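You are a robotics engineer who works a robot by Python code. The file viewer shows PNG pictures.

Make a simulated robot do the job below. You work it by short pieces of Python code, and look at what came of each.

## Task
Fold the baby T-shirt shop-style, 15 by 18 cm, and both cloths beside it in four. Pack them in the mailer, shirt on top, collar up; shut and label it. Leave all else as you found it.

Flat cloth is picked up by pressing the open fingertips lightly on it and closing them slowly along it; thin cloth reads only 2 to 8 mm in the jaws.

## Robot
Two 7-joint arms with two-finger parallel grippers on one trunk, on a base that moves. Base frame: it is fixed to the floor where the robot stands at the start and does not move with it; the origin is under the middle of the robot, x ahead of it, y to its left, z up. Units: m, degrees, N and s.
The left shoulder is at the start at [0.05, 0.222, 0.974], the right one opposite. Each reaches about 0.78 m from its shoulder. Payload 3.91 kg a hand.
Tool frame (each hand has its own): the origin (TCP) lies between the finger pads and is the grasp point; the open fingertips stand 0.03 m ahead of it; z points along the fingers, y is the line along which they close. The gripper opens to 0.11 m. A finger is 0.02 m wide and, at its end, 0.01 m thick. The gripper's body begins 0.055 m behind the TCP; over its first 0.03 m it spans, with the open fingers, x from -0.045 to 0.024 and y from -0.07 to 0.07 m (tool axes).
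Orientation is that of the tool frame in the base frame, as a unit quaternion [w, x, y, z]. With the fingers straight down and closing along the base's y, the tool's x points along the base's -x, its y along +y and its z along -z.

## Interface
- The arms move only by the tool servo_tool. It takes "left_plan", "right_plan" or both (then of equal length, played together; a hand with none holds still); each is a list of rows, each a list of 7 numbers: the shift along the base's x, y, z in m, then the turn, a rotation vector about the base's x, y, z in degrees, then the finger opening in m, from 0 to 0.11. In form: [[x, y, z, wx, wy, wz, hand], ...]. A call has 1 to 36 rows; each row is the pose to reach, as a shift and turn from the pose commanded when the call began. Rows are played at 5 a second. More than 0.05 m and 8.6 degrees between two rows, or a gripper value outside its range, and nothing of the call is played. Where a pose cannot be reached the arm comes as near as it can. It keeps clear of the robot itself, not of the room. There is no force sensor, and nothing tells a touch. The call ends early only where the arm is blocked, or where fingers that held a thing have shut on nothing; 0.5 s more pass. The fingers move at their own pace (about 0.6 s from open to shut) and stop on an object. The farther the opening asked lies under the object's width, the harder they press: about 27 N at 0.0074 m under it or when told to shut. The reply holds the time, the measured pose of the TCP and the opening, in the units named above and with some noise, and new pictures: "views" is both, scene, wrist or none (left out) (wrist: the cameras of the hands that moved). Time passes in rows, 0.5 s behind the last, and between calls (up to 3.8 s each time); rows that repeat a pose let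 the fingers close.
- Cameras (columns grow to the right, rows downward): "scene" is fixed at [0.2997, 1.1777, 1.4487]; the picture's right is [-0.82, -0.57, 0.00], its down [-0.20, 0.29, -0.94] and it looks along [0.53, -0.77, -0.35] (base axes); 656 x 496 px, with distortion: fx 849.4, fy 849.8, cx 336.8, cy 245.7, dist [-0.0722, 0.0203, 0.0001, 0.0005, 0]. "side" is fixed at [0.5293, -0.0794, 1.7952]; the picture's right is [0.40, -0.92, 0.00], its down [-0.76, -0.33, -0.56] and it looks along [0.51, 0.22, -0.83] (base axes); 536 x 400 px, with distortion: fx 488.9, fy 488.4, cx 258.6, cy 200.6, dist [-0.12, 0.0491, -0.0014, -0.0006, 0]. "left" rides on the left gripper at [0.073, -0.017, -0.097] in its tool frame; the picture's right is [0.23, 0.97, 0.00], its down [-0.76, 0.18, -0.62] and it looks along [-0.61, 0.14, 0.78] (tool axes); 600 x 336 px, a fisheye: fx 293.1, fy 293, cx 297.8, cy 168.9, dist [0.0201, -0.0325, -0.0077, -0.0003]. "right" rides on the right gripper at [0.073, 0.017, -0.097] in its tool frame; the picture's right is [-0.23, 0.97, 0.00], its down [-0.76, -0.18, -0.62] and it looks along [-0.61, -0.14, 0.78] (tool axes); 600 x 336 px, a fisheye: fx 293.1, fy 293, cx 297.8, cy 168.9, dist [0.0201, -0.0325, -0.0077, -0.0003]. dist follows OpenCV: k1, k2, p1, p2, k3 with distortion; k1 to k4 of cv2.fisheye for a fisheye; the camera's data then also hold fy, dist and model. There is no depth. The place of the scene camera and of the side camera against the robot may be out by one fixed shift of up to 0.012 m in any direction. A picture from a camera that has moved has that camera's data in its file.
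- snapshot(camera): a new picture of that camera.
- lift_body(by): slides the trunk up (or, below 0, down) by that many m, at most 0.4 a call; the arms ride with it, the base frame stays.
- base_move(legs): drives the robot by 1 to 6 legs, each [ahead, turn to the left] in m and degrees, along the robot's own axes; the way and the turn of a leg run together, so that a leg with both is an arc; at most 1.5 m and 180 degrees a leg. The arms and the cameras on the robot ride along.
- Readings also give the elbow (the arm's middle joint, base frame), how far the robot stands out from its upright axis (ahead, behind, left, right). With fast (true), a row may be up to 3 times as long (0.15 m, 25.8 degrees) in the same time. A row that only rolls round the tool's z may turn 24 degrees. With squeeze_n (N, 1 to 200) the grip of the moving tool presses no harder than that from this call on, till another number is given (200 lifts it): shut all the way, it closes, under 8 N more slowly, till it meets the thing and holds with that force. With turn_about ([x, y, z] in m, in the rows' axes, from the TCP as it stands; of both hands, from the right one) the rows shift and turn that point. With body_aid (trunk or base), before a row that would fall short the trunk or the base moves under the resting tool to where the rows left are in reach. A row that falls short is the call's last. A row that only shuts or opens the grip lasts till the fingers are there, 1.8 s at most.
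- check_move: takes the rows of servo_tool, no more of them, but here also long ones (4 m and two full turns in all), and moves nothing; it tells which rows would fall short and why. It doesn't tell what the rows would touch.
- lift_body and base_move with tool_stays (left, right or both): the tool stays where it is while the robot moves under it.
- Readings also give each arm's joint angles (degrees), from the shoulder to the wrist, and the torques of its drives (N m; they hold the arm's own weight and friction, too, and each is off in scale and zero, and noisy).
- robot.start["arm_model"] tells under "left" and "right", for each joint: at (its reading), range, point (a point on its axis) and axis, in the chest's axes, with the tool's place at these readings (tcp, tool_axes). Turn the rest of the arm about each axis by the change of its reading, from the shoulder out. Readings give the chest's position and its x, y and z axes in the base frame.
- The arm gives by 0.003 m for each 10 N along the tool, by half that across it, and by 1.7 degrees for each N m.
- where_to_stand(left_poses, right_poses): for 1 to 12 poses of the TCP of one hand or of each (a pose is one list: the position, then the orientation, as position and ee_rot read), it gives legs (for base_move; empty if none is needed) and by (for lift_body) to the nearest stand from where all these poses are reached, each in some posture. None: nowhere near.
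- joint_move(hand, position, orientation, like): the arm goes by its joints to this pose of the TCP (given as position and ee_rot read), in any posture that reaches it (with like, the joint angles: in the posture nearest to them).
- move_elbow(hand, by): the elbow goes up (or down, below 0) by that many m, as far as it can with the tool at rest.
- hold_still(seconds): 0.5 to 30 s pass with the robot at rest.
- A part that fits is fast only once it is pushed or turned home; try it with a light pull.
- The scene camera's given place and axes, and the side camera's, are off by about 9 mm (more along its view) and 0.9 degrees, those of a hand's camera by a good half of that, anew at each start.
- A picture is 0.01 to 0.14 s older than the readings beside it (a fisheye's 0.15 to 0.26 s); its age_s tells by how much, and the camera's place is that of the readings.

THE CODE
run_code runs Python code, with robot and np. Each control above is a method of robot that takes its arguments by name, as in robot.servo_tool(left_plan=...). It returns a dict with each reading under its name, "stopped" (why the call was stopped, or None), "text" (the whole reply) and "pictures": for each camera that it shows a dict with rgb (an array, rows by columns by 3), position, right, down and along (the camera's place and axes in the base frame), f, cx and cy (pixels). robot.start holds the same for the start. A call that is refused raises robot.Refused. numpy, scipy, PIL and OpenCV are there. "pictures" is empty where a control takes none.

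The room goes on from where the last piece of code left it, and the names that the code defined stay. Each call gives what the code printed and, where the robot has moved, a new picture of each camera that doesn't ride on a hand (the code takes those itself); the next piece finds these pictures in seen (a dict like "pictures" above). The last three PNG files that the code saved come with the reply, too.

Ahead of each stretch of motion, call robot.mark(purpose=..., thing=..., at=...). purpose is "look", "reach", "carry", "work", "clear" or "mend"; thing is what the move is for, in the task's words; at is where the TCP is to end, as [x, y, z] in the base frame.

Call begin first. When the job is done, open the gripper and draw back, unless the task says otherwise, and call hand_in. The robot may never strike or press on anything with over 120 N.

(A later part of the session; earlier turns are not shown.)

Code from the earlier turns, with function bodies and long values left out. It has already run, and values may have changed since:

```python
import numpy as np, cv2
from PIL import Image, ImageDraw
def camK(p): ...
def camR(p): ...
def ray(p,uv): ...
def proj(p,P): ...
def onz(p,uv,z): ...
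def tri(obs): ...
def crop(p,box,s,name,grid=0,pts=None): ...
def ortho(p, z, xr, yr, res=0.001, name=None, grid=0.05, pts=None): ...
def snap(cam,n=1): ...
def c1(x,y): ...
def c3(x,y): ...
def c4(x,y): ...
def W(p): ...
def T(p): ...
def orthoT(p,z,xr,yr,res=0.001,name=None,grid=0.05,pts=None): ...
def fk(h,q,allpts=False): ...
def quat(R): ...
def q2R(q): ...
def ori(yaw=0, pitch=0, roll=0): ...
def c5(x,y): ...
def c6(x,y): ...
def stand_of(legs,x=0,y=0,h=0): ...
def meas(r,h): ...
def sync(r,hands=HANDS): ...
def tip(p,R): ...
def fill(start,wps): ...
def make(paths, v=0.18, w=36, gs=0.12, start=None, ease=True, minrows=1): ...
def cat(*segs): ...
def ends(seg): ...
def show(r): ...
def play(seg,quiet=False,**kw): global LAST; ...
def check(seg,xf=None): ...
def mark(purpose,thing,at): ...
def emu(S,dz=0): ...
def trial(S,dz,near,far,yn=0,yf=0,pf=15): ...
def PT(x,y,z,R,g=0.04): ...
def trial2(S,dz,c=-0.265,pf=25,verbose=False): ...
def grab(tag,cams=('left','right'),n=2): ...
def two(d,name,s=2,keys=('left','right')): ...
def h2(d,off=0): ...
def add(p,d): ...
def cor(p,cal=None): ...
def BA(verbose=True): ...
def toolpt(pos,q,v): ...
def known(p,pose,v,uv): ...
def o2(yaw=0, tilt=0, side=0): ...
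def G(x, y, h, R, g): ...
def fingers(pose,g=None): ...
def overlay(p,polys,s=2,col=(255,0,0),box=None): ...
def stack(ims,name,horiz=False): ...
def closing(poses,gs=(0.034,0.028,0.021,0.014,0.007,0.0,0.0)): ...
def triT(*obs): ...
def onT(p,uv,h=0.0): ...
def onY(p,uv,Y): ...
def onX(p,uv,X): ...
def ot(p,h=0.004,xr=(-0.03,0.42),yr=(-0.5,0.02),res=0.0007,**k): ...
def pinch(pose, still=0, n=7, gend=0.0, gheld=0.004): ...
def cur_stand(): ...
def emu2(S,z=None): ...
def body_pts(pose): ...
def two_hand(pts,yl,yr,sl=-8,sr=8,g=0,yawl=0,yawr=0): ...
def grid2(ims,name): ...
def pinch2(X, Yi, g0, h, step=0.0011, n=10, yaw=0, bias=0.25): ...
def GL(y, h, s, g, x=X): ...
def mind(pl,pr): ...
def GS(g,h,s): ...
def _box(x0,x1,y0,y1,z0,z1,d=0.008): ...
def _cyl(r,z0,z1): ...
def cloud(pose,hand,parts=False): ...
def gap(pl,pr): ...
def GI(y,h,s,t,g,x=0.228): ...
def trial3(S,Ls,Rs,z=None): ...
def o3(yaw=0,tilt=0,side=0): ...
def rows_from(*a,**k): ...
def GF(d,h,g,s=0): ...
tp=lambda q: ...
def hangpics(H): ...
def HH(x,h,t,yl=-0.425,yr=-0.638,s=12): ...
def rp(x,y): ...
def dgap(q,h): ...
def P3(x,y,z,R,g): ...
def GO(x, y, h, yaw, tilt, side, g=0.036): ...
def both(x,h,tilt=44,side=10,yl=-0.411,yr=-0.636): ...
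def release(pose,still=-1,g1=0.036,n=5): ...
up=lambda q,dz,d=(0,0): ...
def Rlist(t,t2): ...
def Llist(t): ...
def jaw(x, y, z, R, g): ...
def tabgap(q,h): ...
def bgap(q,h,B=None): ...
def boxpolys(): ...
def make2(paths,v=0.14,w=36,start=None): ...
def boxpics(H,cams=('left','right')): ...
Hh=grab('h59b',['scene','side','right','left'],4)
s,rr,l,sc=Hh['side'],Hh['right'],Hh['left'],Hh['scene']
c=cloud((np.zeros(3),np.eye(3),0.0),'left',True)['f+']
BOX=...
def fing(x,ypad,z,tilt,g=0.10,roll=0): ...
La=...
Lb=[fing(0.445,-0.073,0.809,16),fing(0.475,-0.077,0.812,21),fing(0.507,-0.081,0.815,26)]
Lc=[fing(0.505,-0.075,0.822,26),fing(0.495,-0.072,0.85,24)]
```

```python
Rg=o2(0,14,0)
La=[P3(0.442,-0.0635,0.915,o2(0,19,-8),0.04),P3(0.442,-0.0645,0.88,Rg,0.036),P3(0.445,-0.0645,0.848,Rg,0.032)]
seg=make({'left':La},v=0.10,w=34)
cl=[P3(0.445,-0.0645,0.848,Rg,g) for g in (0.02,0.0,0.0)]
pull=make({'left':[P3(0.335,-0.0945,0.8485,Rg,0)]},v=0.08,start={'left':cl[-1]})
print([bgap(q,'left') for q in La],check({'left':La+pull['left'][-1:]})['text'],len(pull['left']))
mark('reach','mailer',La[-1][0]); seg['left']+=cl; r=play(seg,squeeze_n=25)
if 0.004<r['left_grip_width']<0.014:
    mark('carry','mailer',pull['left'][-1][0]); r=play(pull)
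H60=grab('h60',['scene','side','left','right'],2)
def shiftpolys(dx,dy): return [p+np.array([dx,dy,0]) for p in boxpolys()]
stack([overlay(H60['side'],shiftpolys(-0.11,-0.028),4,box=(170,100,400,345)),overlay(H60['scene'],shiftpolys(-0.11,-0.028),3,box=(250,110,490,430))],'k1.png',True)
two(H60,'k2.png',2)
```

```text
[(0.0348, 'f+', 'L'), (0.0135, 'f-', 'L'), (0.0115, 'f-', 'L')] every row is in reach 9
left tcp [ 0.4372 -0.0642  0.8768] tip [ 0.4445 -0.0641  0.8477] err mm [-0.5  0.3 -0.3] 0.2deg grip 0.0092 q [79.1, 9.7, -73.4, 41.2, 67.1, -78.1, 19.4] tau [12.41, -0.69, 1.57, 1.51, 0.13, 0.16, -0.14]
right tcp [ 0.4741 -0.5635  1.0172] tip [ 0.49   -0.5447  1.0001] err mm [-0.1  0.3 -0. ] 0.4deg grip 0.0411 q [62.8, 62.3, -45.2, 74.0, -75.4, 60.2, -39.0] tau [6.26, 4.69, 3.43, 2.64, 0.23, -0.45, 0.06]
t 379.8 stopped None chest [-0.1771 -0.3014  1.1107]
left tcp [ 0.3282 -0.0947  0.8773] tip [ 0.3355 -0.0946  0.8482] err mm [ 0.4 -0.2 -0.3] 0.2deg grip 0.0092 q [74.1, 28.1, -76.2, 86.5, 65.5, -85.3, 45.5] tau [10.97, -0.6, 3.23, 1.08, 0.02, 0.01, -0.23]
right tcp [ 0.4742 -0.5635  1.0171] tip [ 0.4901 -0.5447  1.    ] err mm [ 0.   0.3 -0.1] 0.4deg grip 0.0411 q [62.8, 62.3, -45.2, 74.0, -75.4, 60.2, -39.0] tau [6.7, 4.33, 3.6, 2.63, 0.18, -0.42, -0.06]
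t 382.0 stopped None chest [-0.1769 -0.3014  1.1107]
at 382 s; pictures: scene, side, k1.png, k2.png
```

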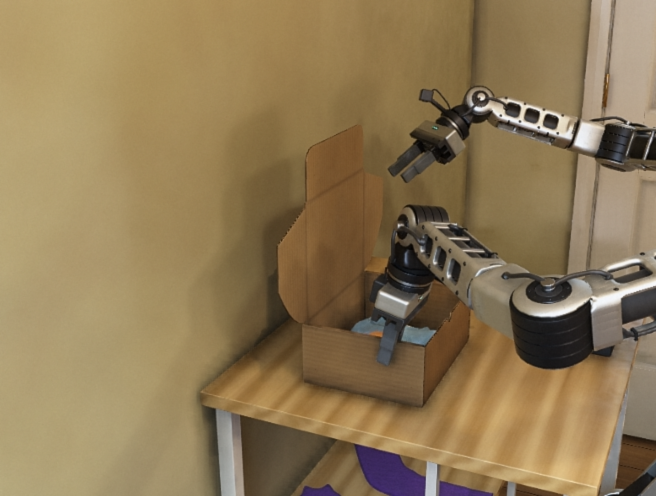

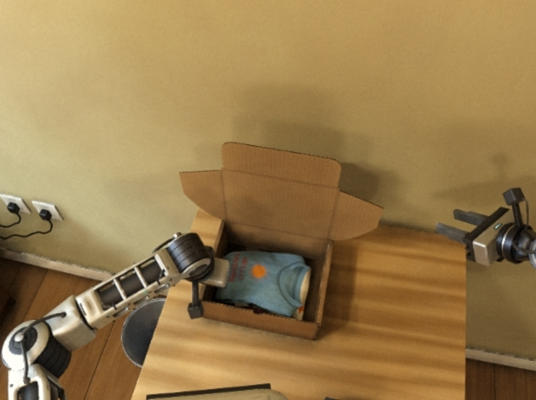

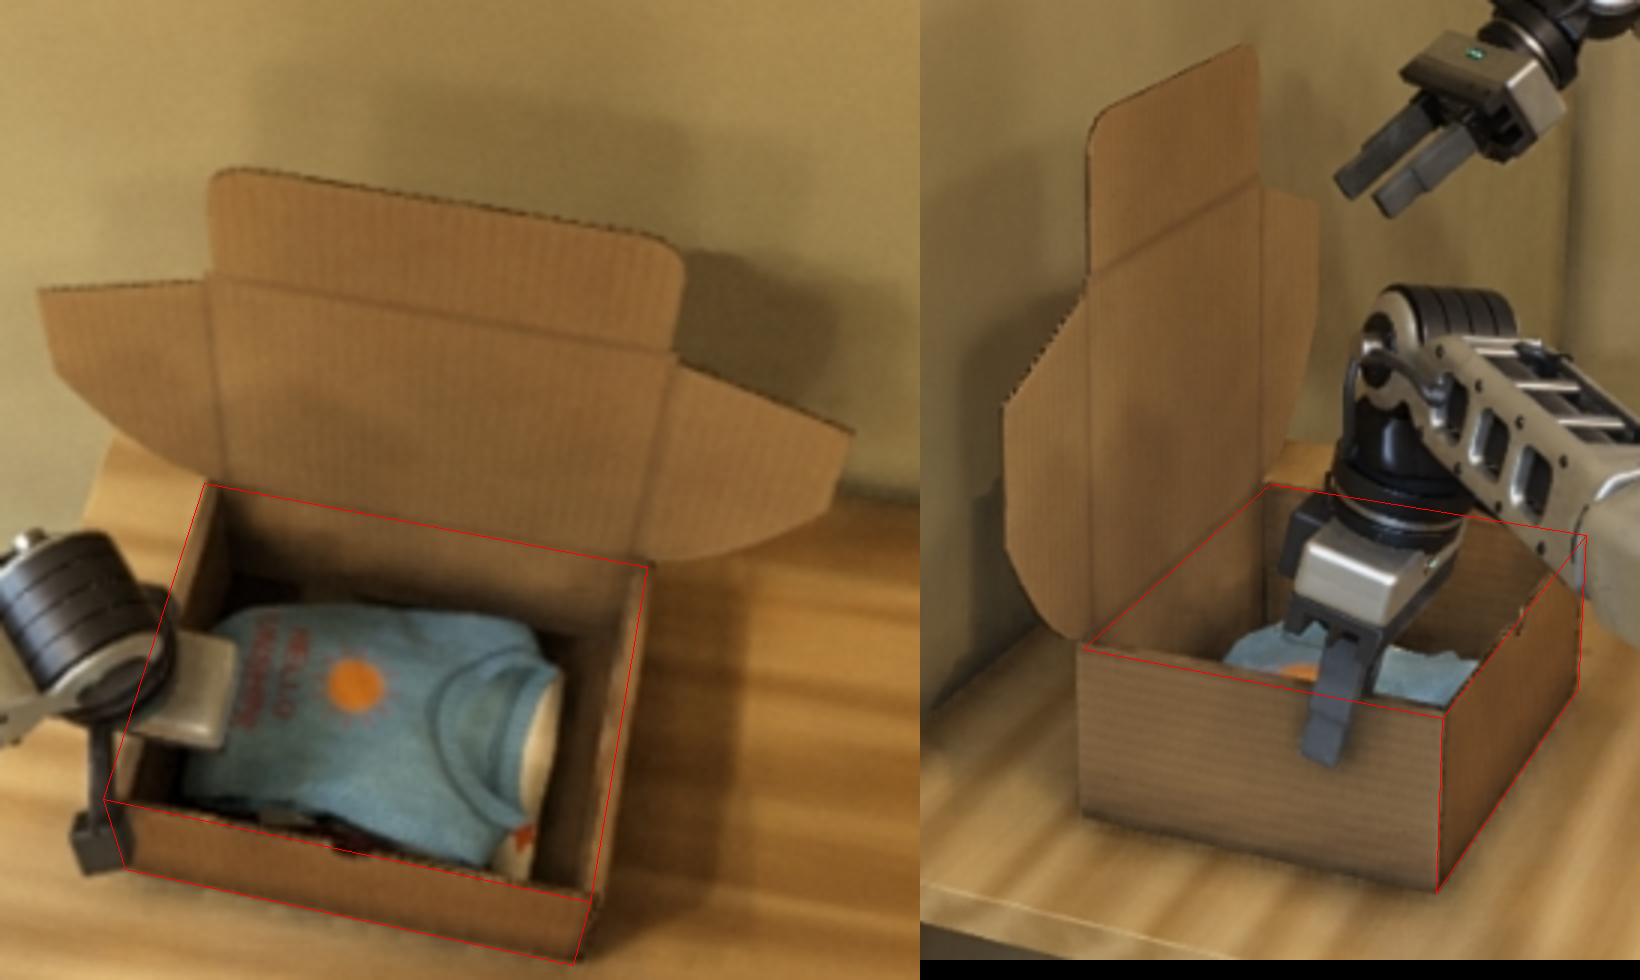

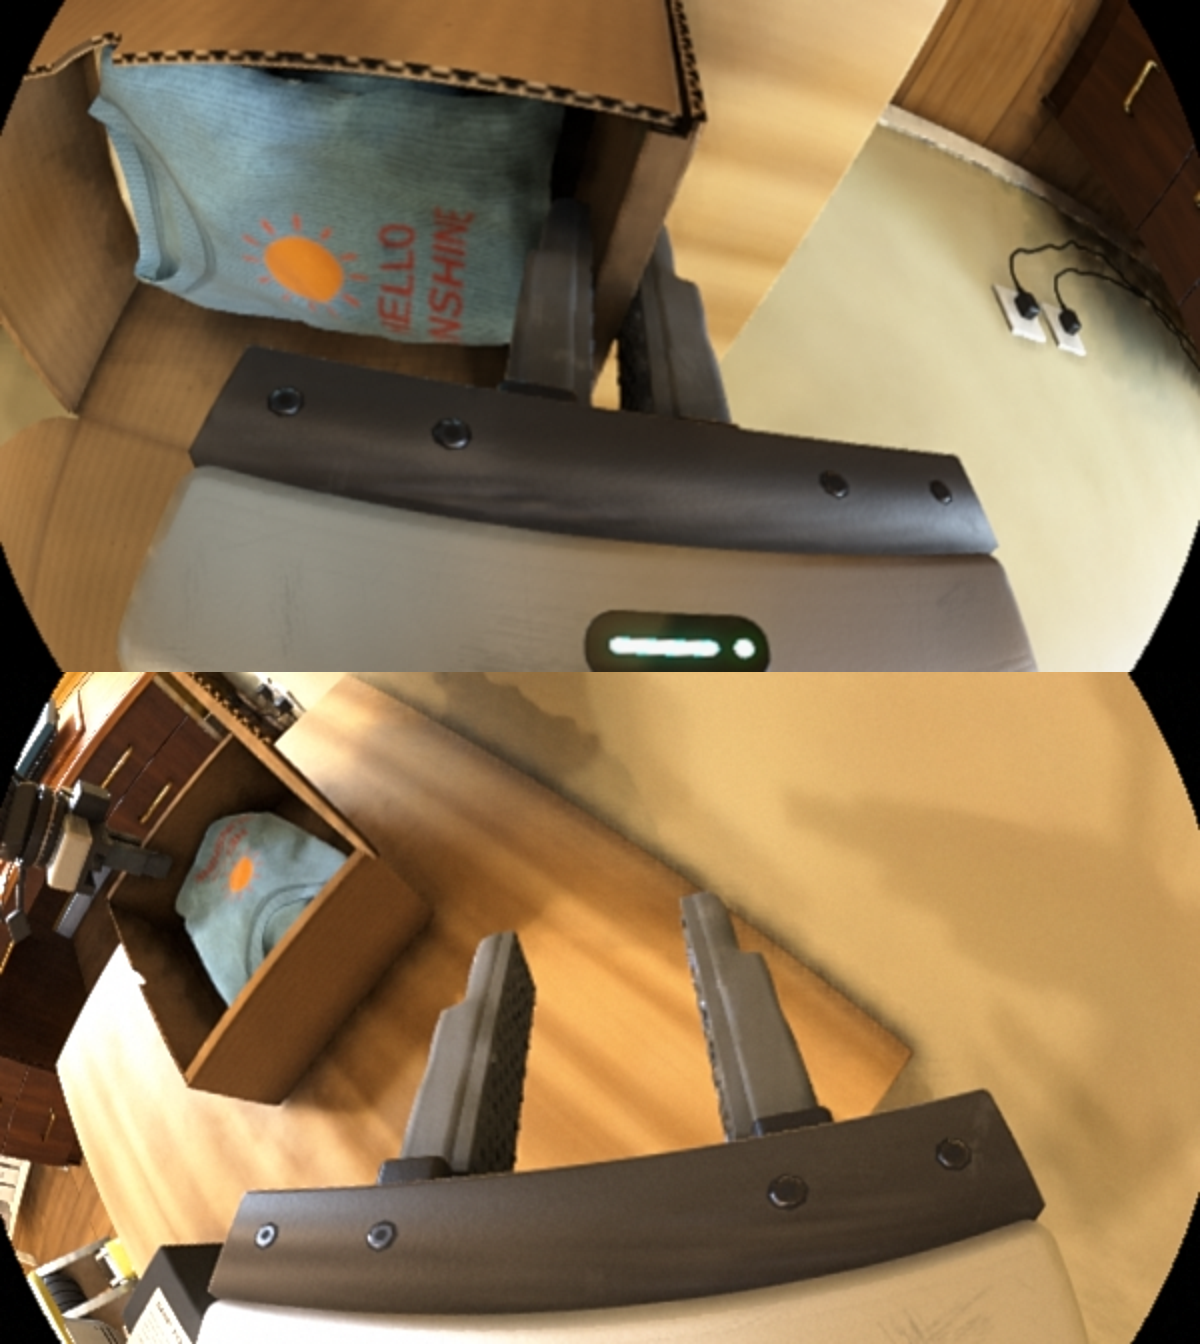

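```python
OFF=np.array([-0.11,-0.03,0])
BOX0=BOX; BOX={k:(np.array(lo)+OFF,np.array(hi)+OFF) for k,(lo,hi) in BOX0.items()}
yw=-0.0945
La=[P3(0.335,yw,0.8485,o2(0,14,0),0.015),P3(0.324,yw,0.843,o2(0,9,0),0.016),P3(0.315,yw,0.825,o2(0,4,0),0.016),P3(0.314,yw,0.808,o2(0,2,0),0.016),P3(0.318,yw,0.801,o2(0,2,0),0.016)]
Lb=[P3(x,yw,0.801,o2(0,2,0),g) for x,g in [(0.33,0.019),(0.343,0.023),(0.356,0.027),(0.369,0.031),(0.382,0.034),(0.395,0.037),(0.406,0.040)]]
Lc=[P3(0.408,yw,0.804,o2(0,2,0),0.028),P3(0.407,yw,0.812,o2(0,3,0),0.018),P3(0.403,yw,0.835,o2(0,6,0),0.018),P3(0.397,yw,0.865,o2(0,10,0),0.018),P3(0.39,yw,0.895,o2(0,14,0),0.02),P3(0.386,yw+0.002,0.912,o2(0,16,0),0.022)]
seg={'left':La+Lb+Lc}; t=check(seg)['text']; print(t,[bgap(q,'left')[0] for q in seg['left']])
if t.startswith('every'):
    mark('work','baby T-shirt',Lb[-1][0]); r=play(seg)
    H61=grab('h61',['scene','side','left','right'],2); two(H61,'k2.png',2)
    stack([ot(H61[c],0.045,(0.25,0.49),(-0.36,-0.06),0.0004,grid=0.02) for c in ('side','left')],'k3.png')
```

```text
every row is in reach [0.003, 0.0035, 0.0035, 0.0035, 0.0035, 0.005, 0.007, 0.0071, 0.0071, 0.0071, 0.0071, 0.0071, 0.0057, 0.0045, 0.0045, 0.0045, 0.0156, 0.0316]
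left tcp [ 0.3772 -0.0923  0.941 ] tip [ 0.3855 -0.0922  0.9122] err mm [-0.6  0.2  0.2] 0.1deg grip 0.0207 q [82.6, 21.9, -74.9, 73.1, 69.6, -87.1, 38.3] tau [11.32, -1.08, 2.92, 0.12, 0.09, 0.09, -0.17]
right tcp [ 0.474  -0.5635  1.0173] tip [ 0.4899 -0.5446  1.0002] err mm [-0.2  0.4  0.1] 0.4deg grip 0.0411 q [62.8, 62.3, -45.2, 74.0, -75.4, 60.3, -39.0] tau [6.25, 4.63, 3.58, 2.95, 0.15, -0.45, 0.01]
t 386.4 stopped None chest [-0.1771 -0.3015  1.1104]
at 386 s; pictures: scene, side, k2.png, k3.png
```

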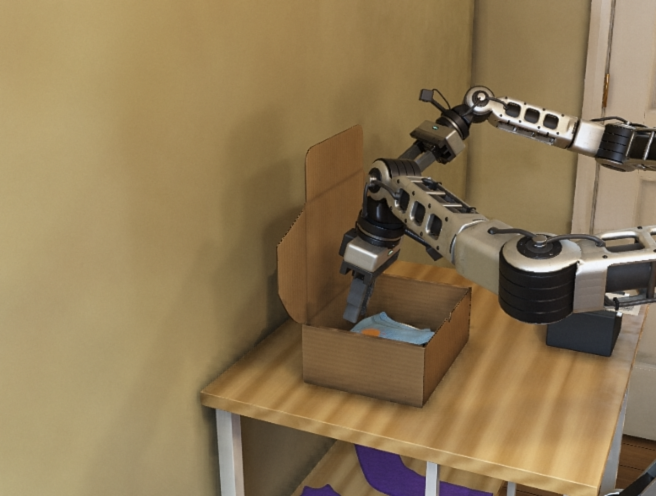

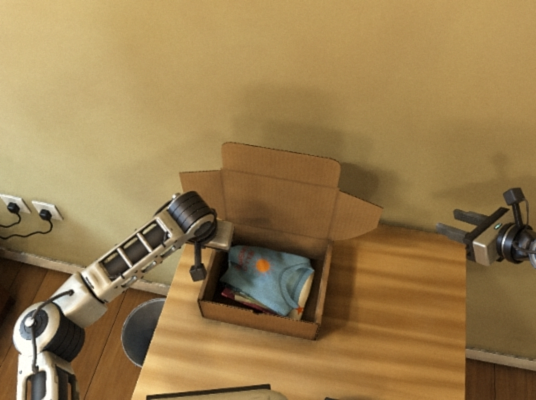

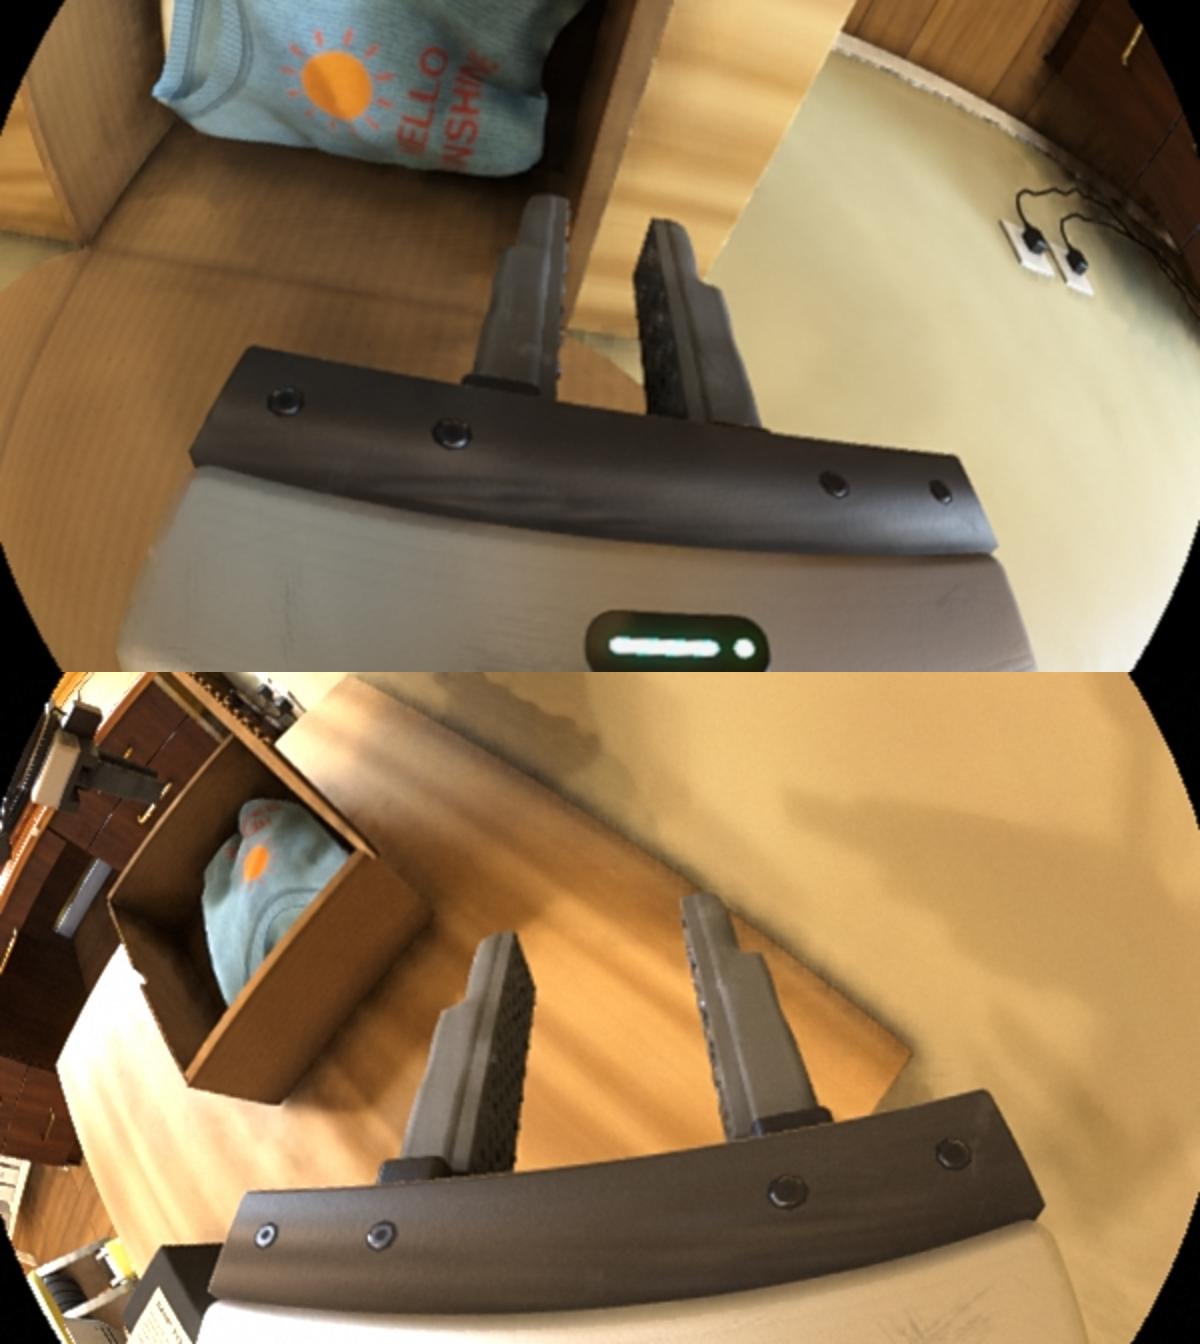

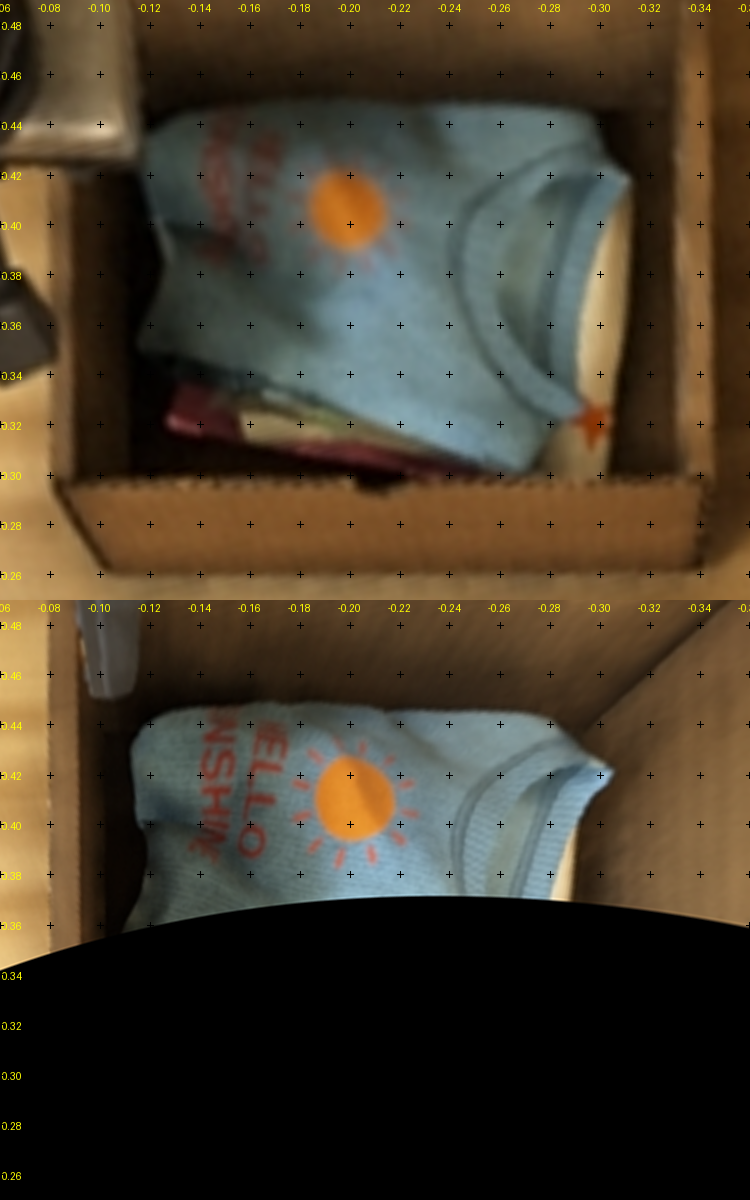

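```python
Rp=o2(0,0,17)
def rp(x,y,z,g,R=Rp):
    # given by the right (inner) finger's pad tip
    c=np.array([x,y,z])+R[:,1]*g/2
    return P3(c[0],c[1],c[2],R,g)
La=[rp(0.378,-0.138,0.885,0.028,o2(0,6,9)),rp(0.371,-0.1415,0.845,0.031),rp(0.371,-0.1415,0.82,0.031),rp(0.371,-0.1415,0.8025,0.031)]
seg=make({'left':La},v=0.08,w=30)
Lc=pinch(La[-1],still=-1,n=5,gheld=0.008)
seg['left']+=Lc
Lu=[rp(0.369,-0.139,0.812,0.008),rp(0.355,-0.136,0.822,0.008),rp(0.335,-0.136,0.824,0.008),rp(0.316,-0.137,0.818,0.008)]
Lu=[(p,R,0.0) for p,R,g in Lu]
print(check({'left':La+Lu})['text'],[bgap(q,'left') for q in La+Lu])
mark('mend','baby T-shirt',La[-1][0]); r=play(seg,squeeze_n=30)
H62=grab('h62',['scene','side','left','right'],2); two(H62,'k2.png',2)
```

```text
every row is in reach [(0.012, 'f+', 'L'), (0.0016, 'f+', 'L'), (0.0015, 'f+', 'L'), (0.0015, 'f+', 'L'), (0.0248, 'f+', 'L'), (0.0218, 'f+', 'L'), (0.0218, 'f+', 'L'), (0.0145, 'rail', 'F')]
left tcp [ 0.3714 -0.1467  0.8332] tip [ 0.3714 -0.1378  0.8046] err mm [ 0.4 -0.3  0.8] 0.3deg grip 0.0032 q [78.4, -4.1, -87.7, 40.0, 65.7, -92.8, 34.5] tau [10.12, -1.87, 1.15, 0.73, 0.25, 0.03, -0.1]
right tcp [ 0.4739 -0.5635  1.0174] tip [ 0.4898 -0.5447  1.0003] err mm [-0.3  0.3  0.2] 0.4deg grip 0.0411 q [62.8, 62.3, -45.2, 74.1, -75.4, 60.2, -39.1] tau [6.22, 4.52, 3.58, 2.67, 0.23, -0.46, 0.0]
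t 389.8 stopped None chest [-0.1773 -0.3015  1.1109]
at 390 s; pictures: scene, side, k2.png
```

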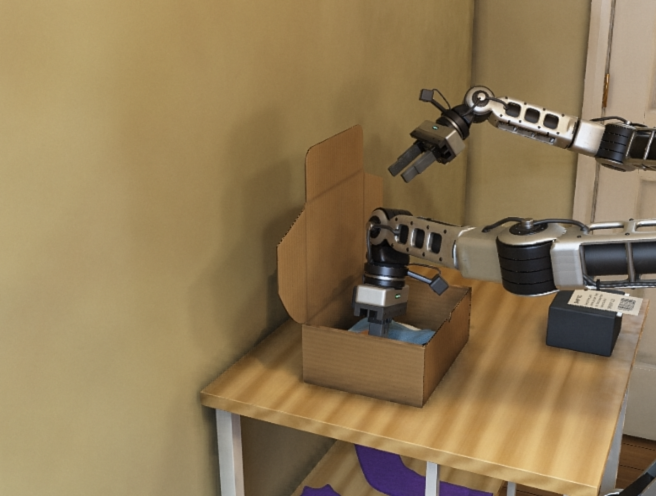

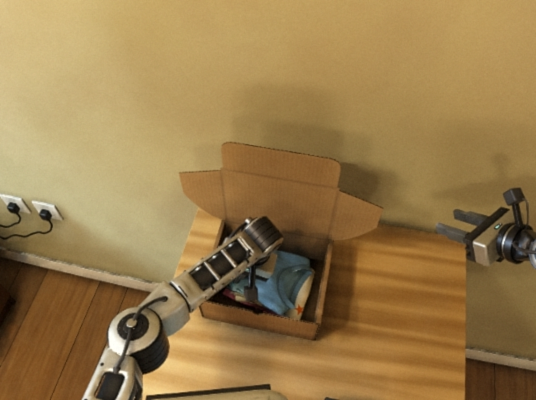

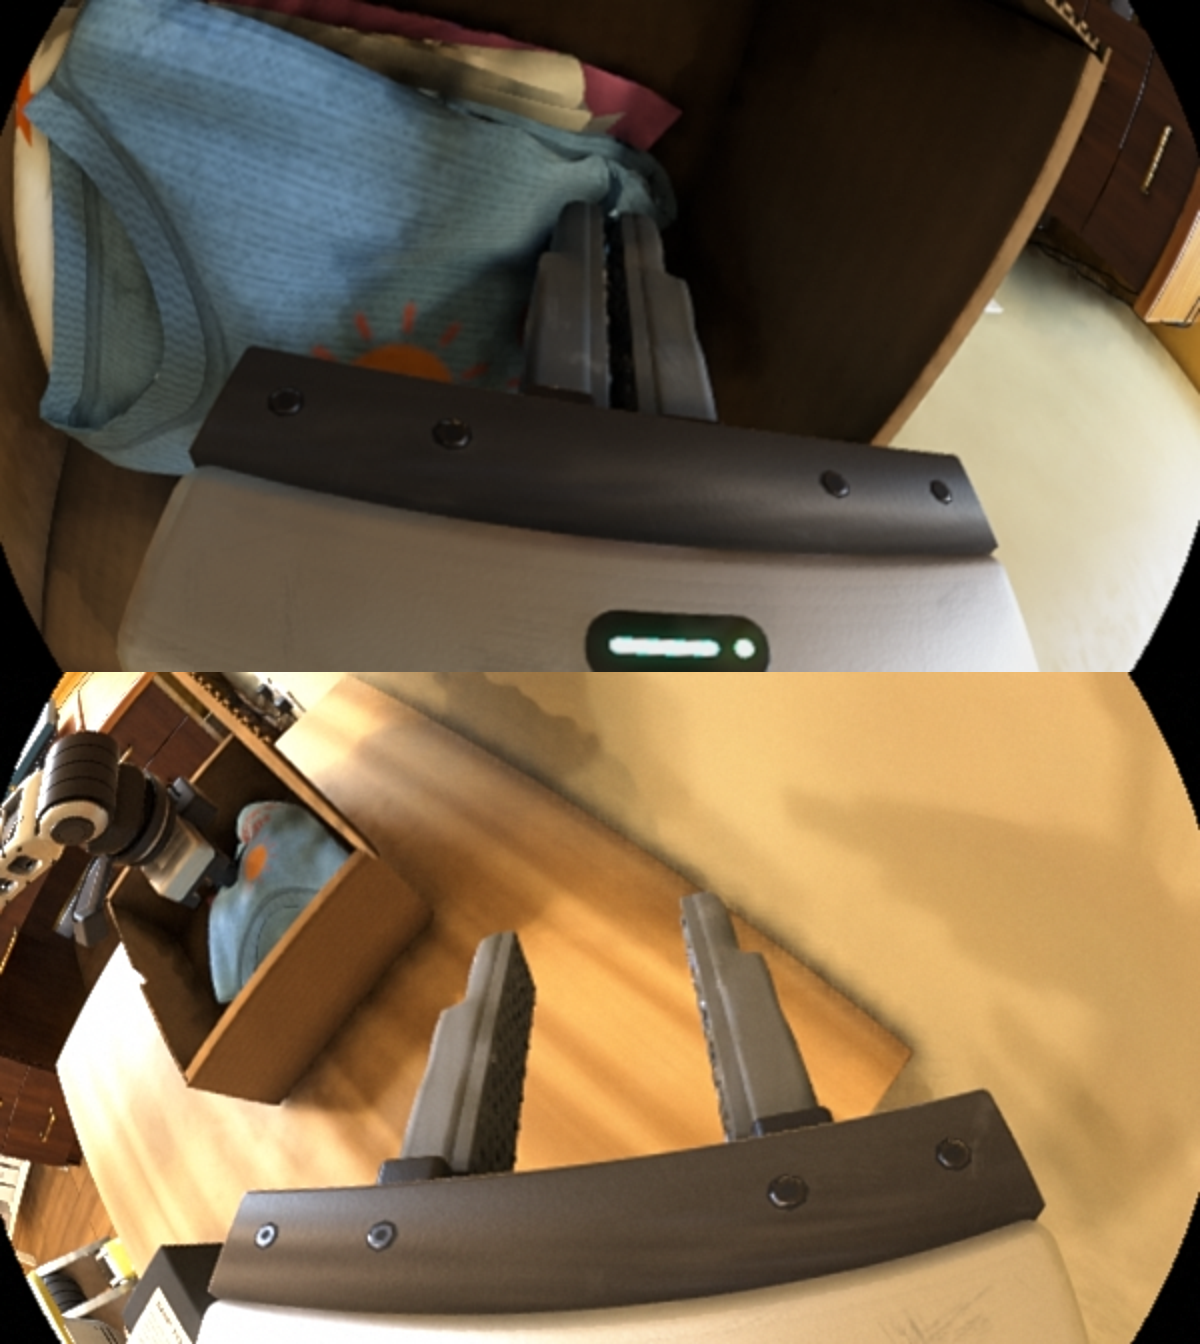

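```python
seg=make({'left':Lu},v=0.05,w=30)
mark('mend','baby T-shirt',Lu[-1][0]); r=play(seg)
H63=grab('h63',['scene','side','left','right'],2); two(H63,'k2.png',2)
stack([Image.fromarray(H63['side']['rgb']).crop((180,210,350,350)).resize((850,700),Image.BICUBIC),Image.fromarray(H63['right']['rgb']).crop((40,20,220,200)).resize((720,720),Image.BICUBIC)],'k1.png',True)
```

```text
left tcp [ 0.316  -0.1417  0.8476] tip [ 0.316  -0.133   0.8189] err mm [ 0.   0.2 -0.3] 0.1deg grip 0.0032 q [77.3, 8.8, -85.8, 68.2, 66.3, -100.1, 47.8] tau [10.55, -1.21, 2.65, 0.51, 0.15, -0.24, -0.19]
right tcp [ 0.4741 -0.5635  1.0172] tip [ 0.49   -0.5447  1.0001] err mm [-0.1  0.3 -0. ] 0.4deg grip 0.0411 q [62.8, 62.3, -45.2, 74.0, -75.4, 60.2, -39.1] tau [6.66, 4.86, 3.74, 2.86, 0.19, -0.47, -0.04]
t 391.7 stopped None chest [-0.177  -0.3014  1.1109]
at 392 s; pictures: scene, side, k2.png, k1.png
```

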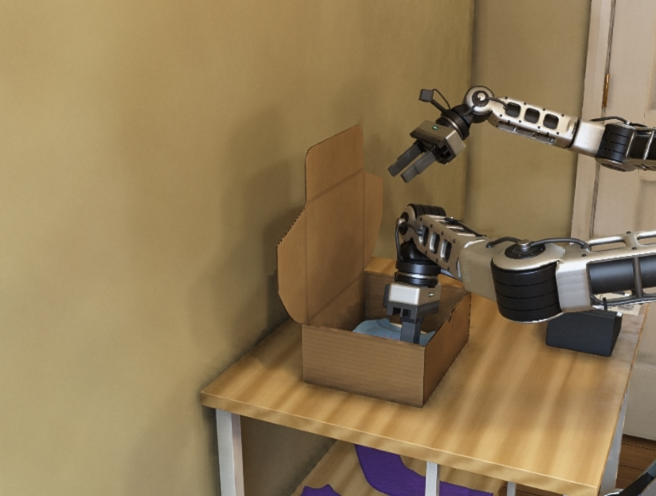

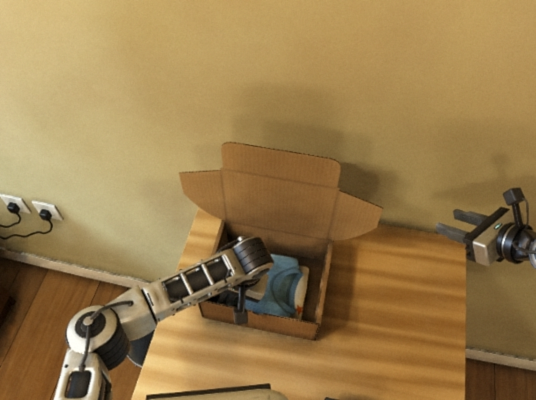

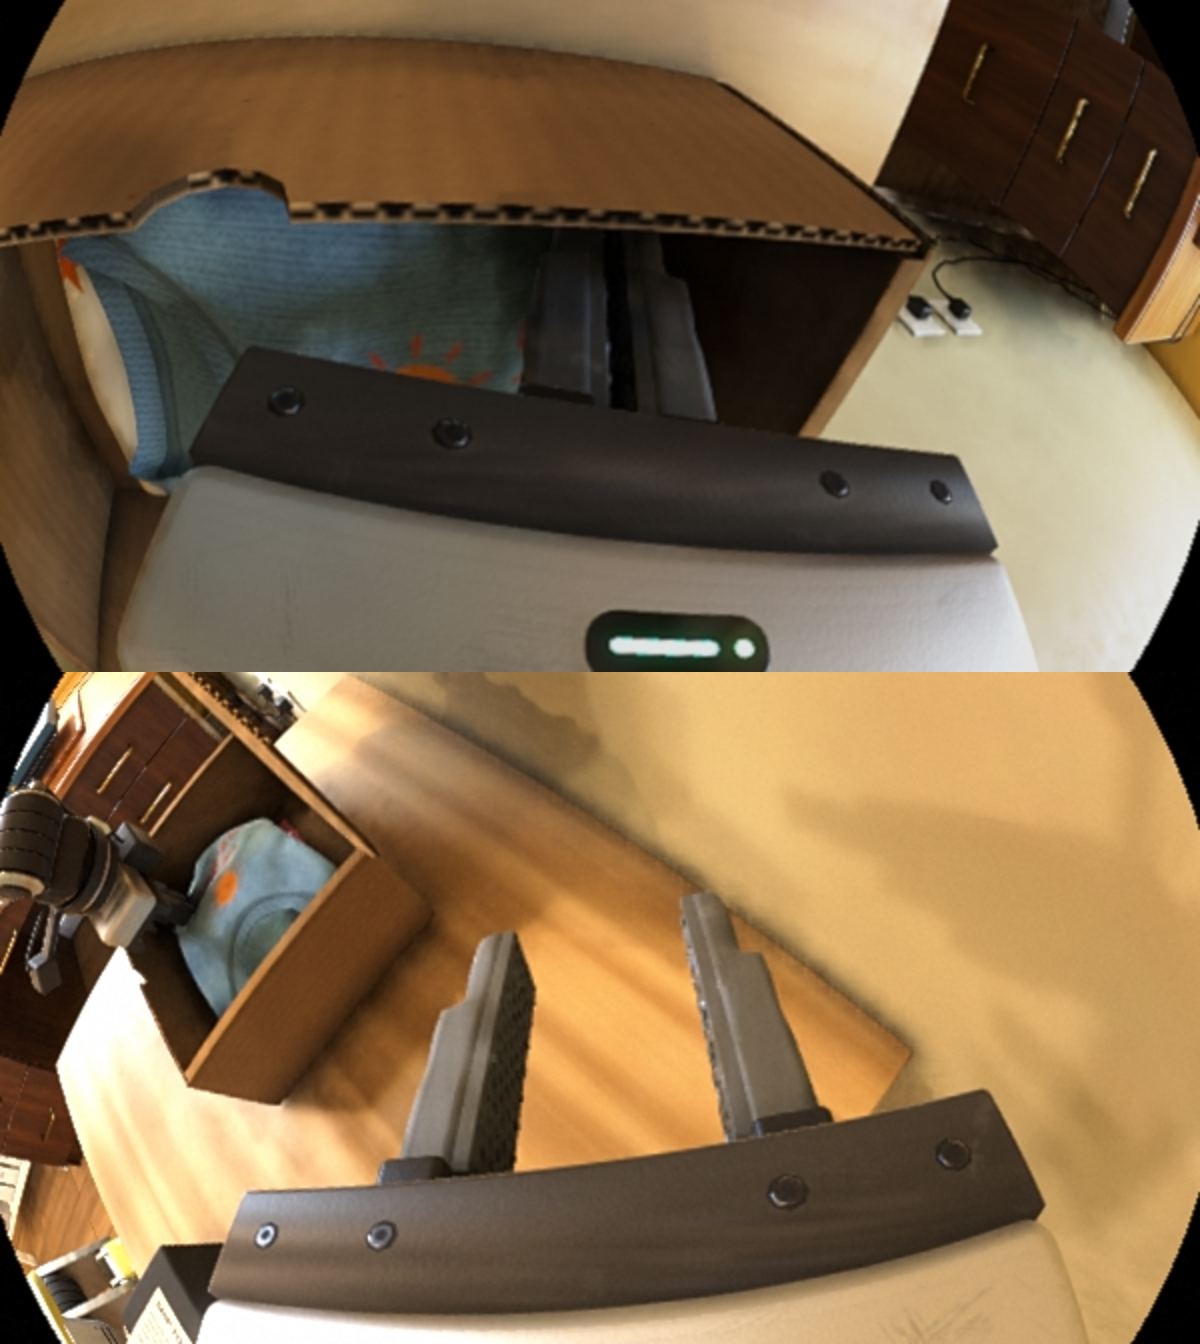

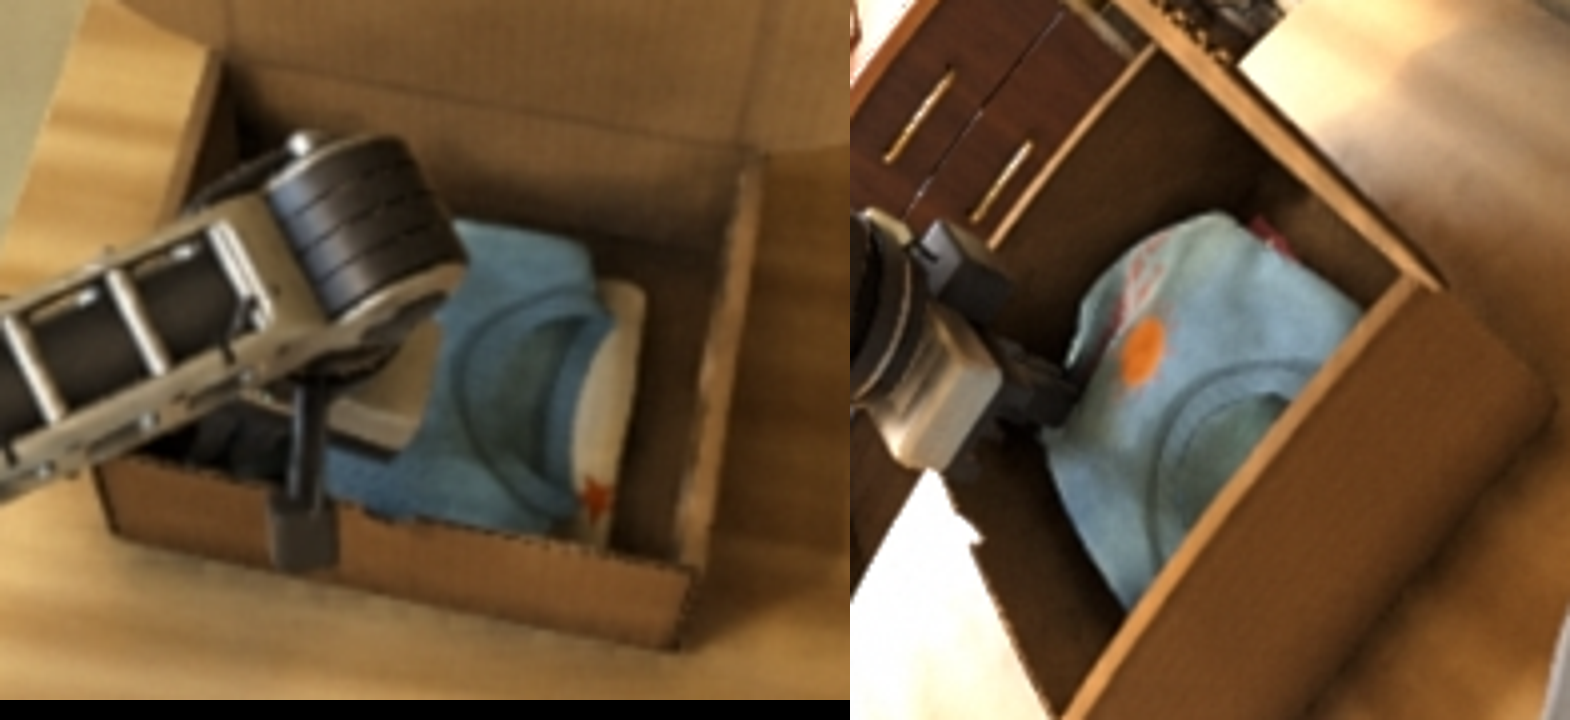

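```python
d=rp(0.318,-0.1405,0.809,0.004); d=(d[0],d[1],0.0)
Lo=[d,rp(0.318,-0.1405,0.809,0.012),rp(0.318,-0.1405,0.810,0.022),rp(0.318,-0.1405,0.820,0.026),rp(0.319,-0.1405,0.842,0.026)]
Lu=[P3(0.322,-0.125,0.885,o2(0,5,10),0.026),P3(0.335,-0.09,0.93,o2(-8,14,-4),0.03),P3(0.35,-0.04,0.965,o2(-18,24,-10),0.04)]
seg={'left':Lo+make({'left':Lu},v=0.13,w=36,start={'left':Lo[-1]})['left']}
t=check(seg)['text']; print(t,min(bgap(q,'left') for q in seg['left']))
if t.startswith('every'):
    mark('clear','baby T-shirt',Lu[-1][0]); r=play(seg)
    H64=grab('h64',['scene','side','left','right'],3); two(H64,'k2.png',2)
    stack([ot(H64['side'],0.045,(0.25,0.49),(-0.36,-0.06),0.0004,grid=0.02),Image.fromarray(H64['right']['rgb']).crop((40,20,220,200)).resize((720,720),Image.BICUBIC)],'k1.png',True)
```

```text
every row is in reach (0.0053, 'f+', 'L')
left tcp [ 0.3396 -0.0315  0.9918] tip [ 0.3498 -0.0398  0.9648] err mm [-0.2  0.3 -0.2] 0.3deg grip 0.0406 q [79.4, 40.4, -63.9, 85.6, 83.6, -82.5, 15.3] tau [10.09, -0.15, 3.06, 0.86, 0.19, 0.26, -0.02]
right tcp [ 0.474  -0.5635  1.0173] tip [ 0.4899 -0.5446  1.0002] err mm [-0.2  0.4  0.1] 0.4deg grip 0.0411 q [62.8, 62.3, -45.2, 74.1, -75.4, 60.2, -39.1] tau [6.65, 4.54, 3.53, 2.53, 0.16, -0.43, -0.04]
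t 395.0 stopped None chest [-0.1771 -0.3014  1.1109]
at 395 s; pictures: scene, side, k2.png, k1.png
```

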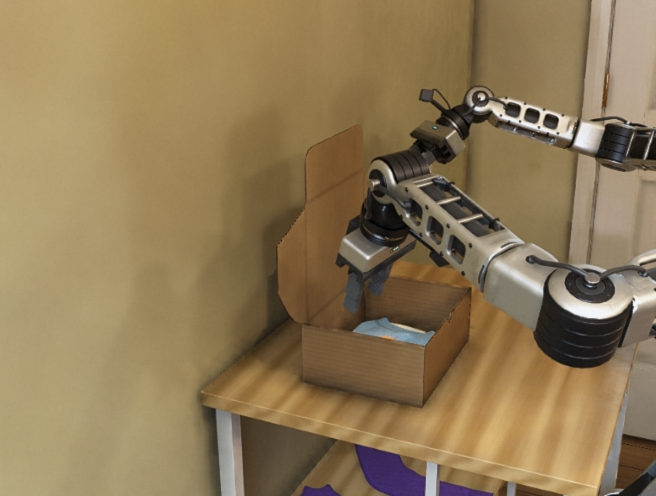

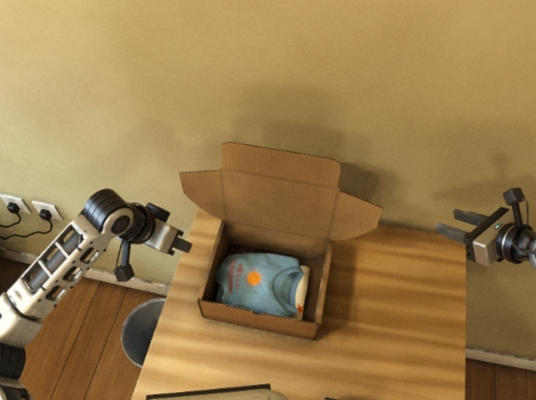

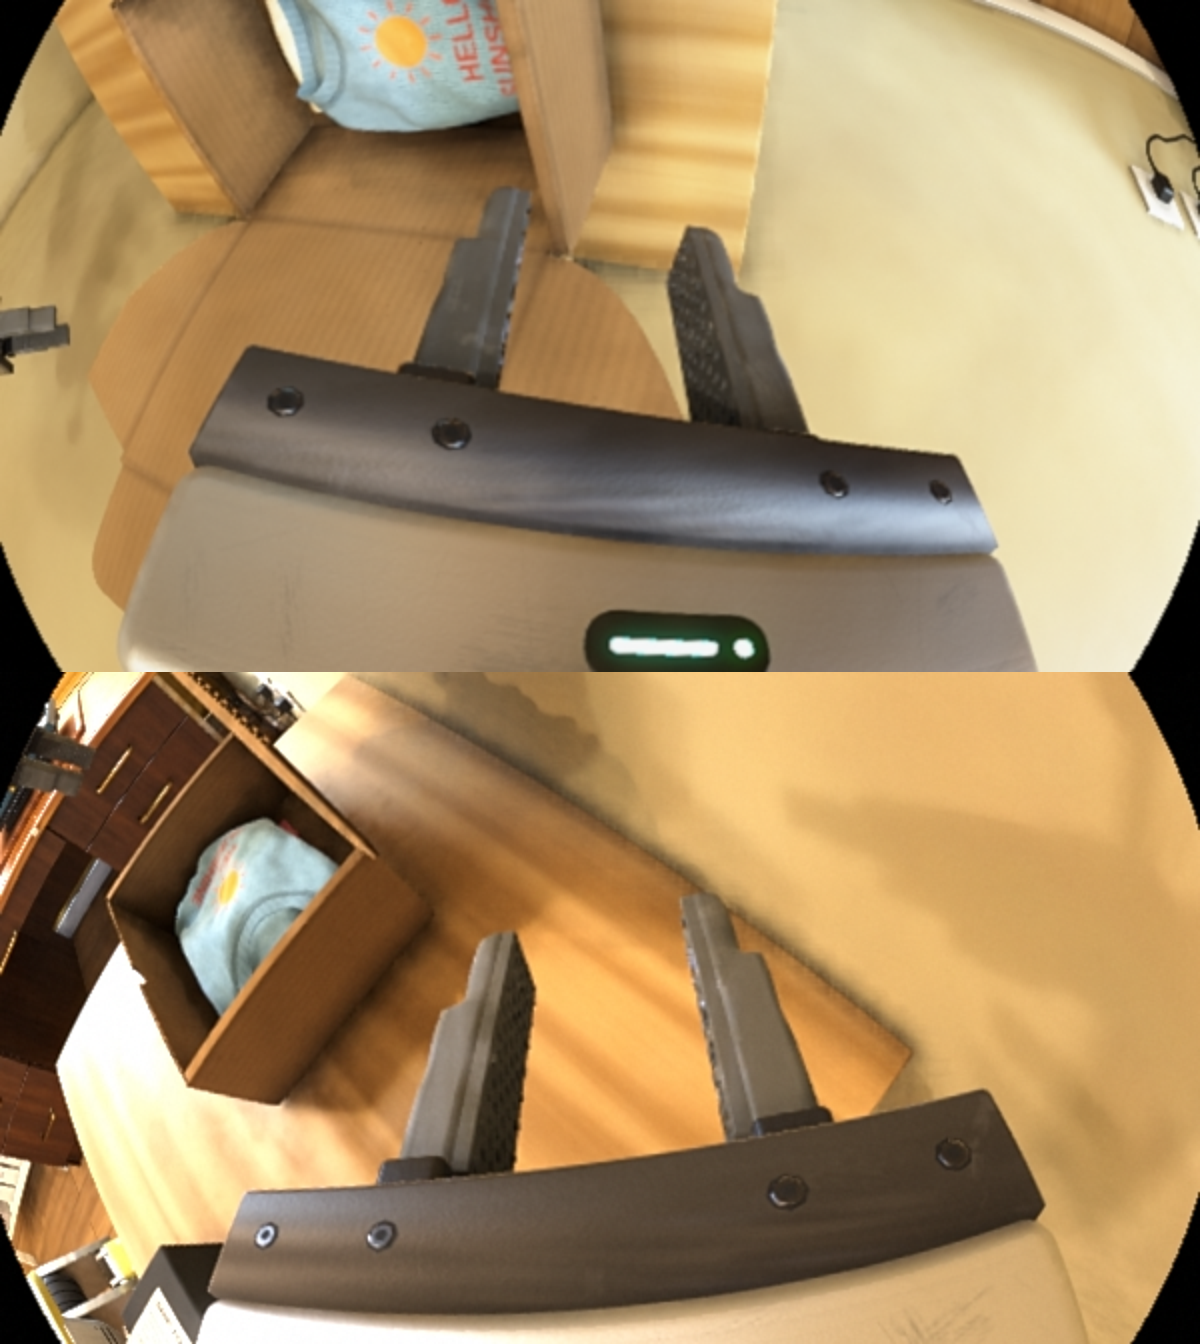

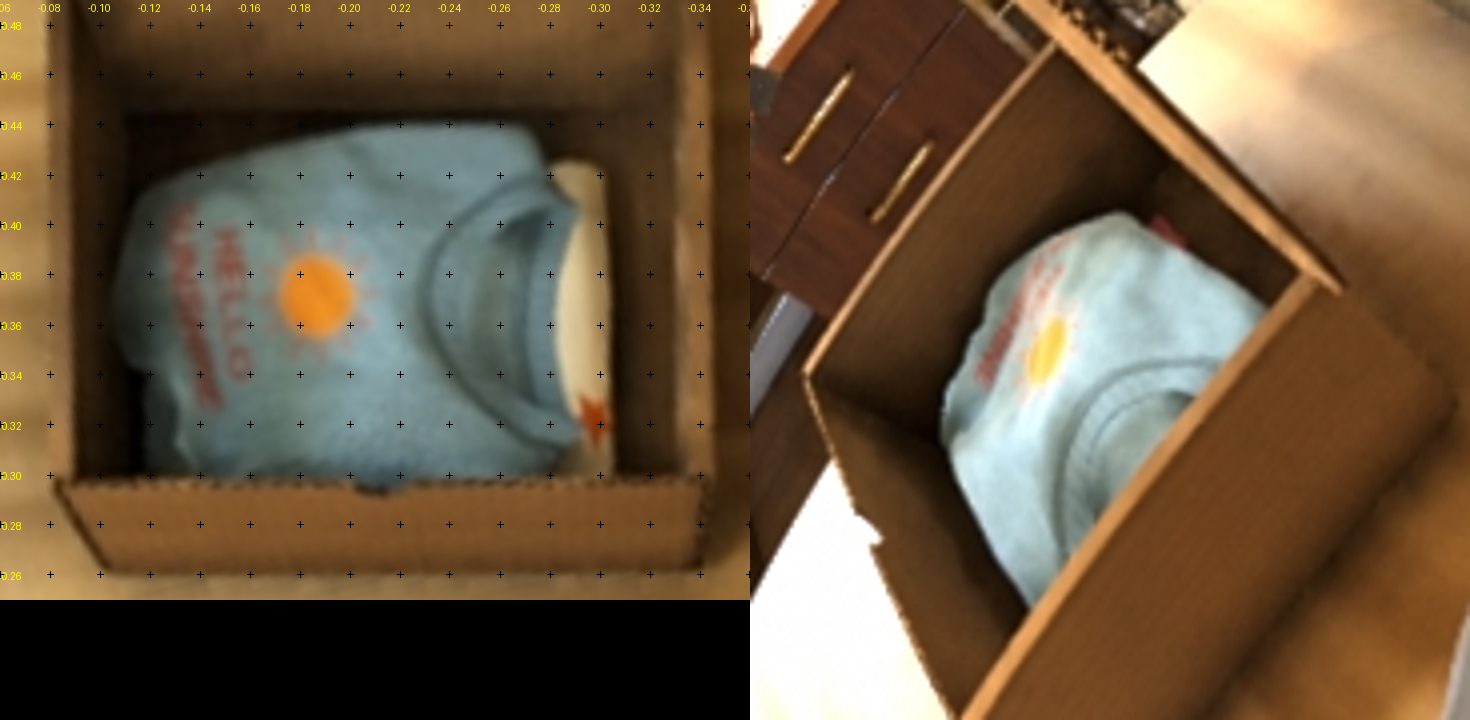

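```python
rr,s,sc,l=H64['right'],H64['side'],H64['scene'],H64['left']
for uv in [(942,420),(950,465),(990,545),(1030,607)]:
    print([onT(rr,(40+(uv[0]-750)/4,20+uv[1]/4),h)[:2] for h in (0.025,0.04)])
crop(s,(170,130,395,350),5,'k1.png',grid=10); crop(sc,(265,110,400,345),5,'k2.png',grid=10)
```

```text
[array([ 0.2959, -0.1164]), array([ 0.3035, -0.1382])]
[array([ 0.2882, -0.145 ]), array([ 0.2961, -0.1655])]
[array([ 0.2866, -0.206 ]), array([ 0.2946, -0.2238])]
[array([ 0.2884, -0.2515]), array([ 0.2963, -0.2672])]
at 395 s; pictures: k1.png, k2.png
```

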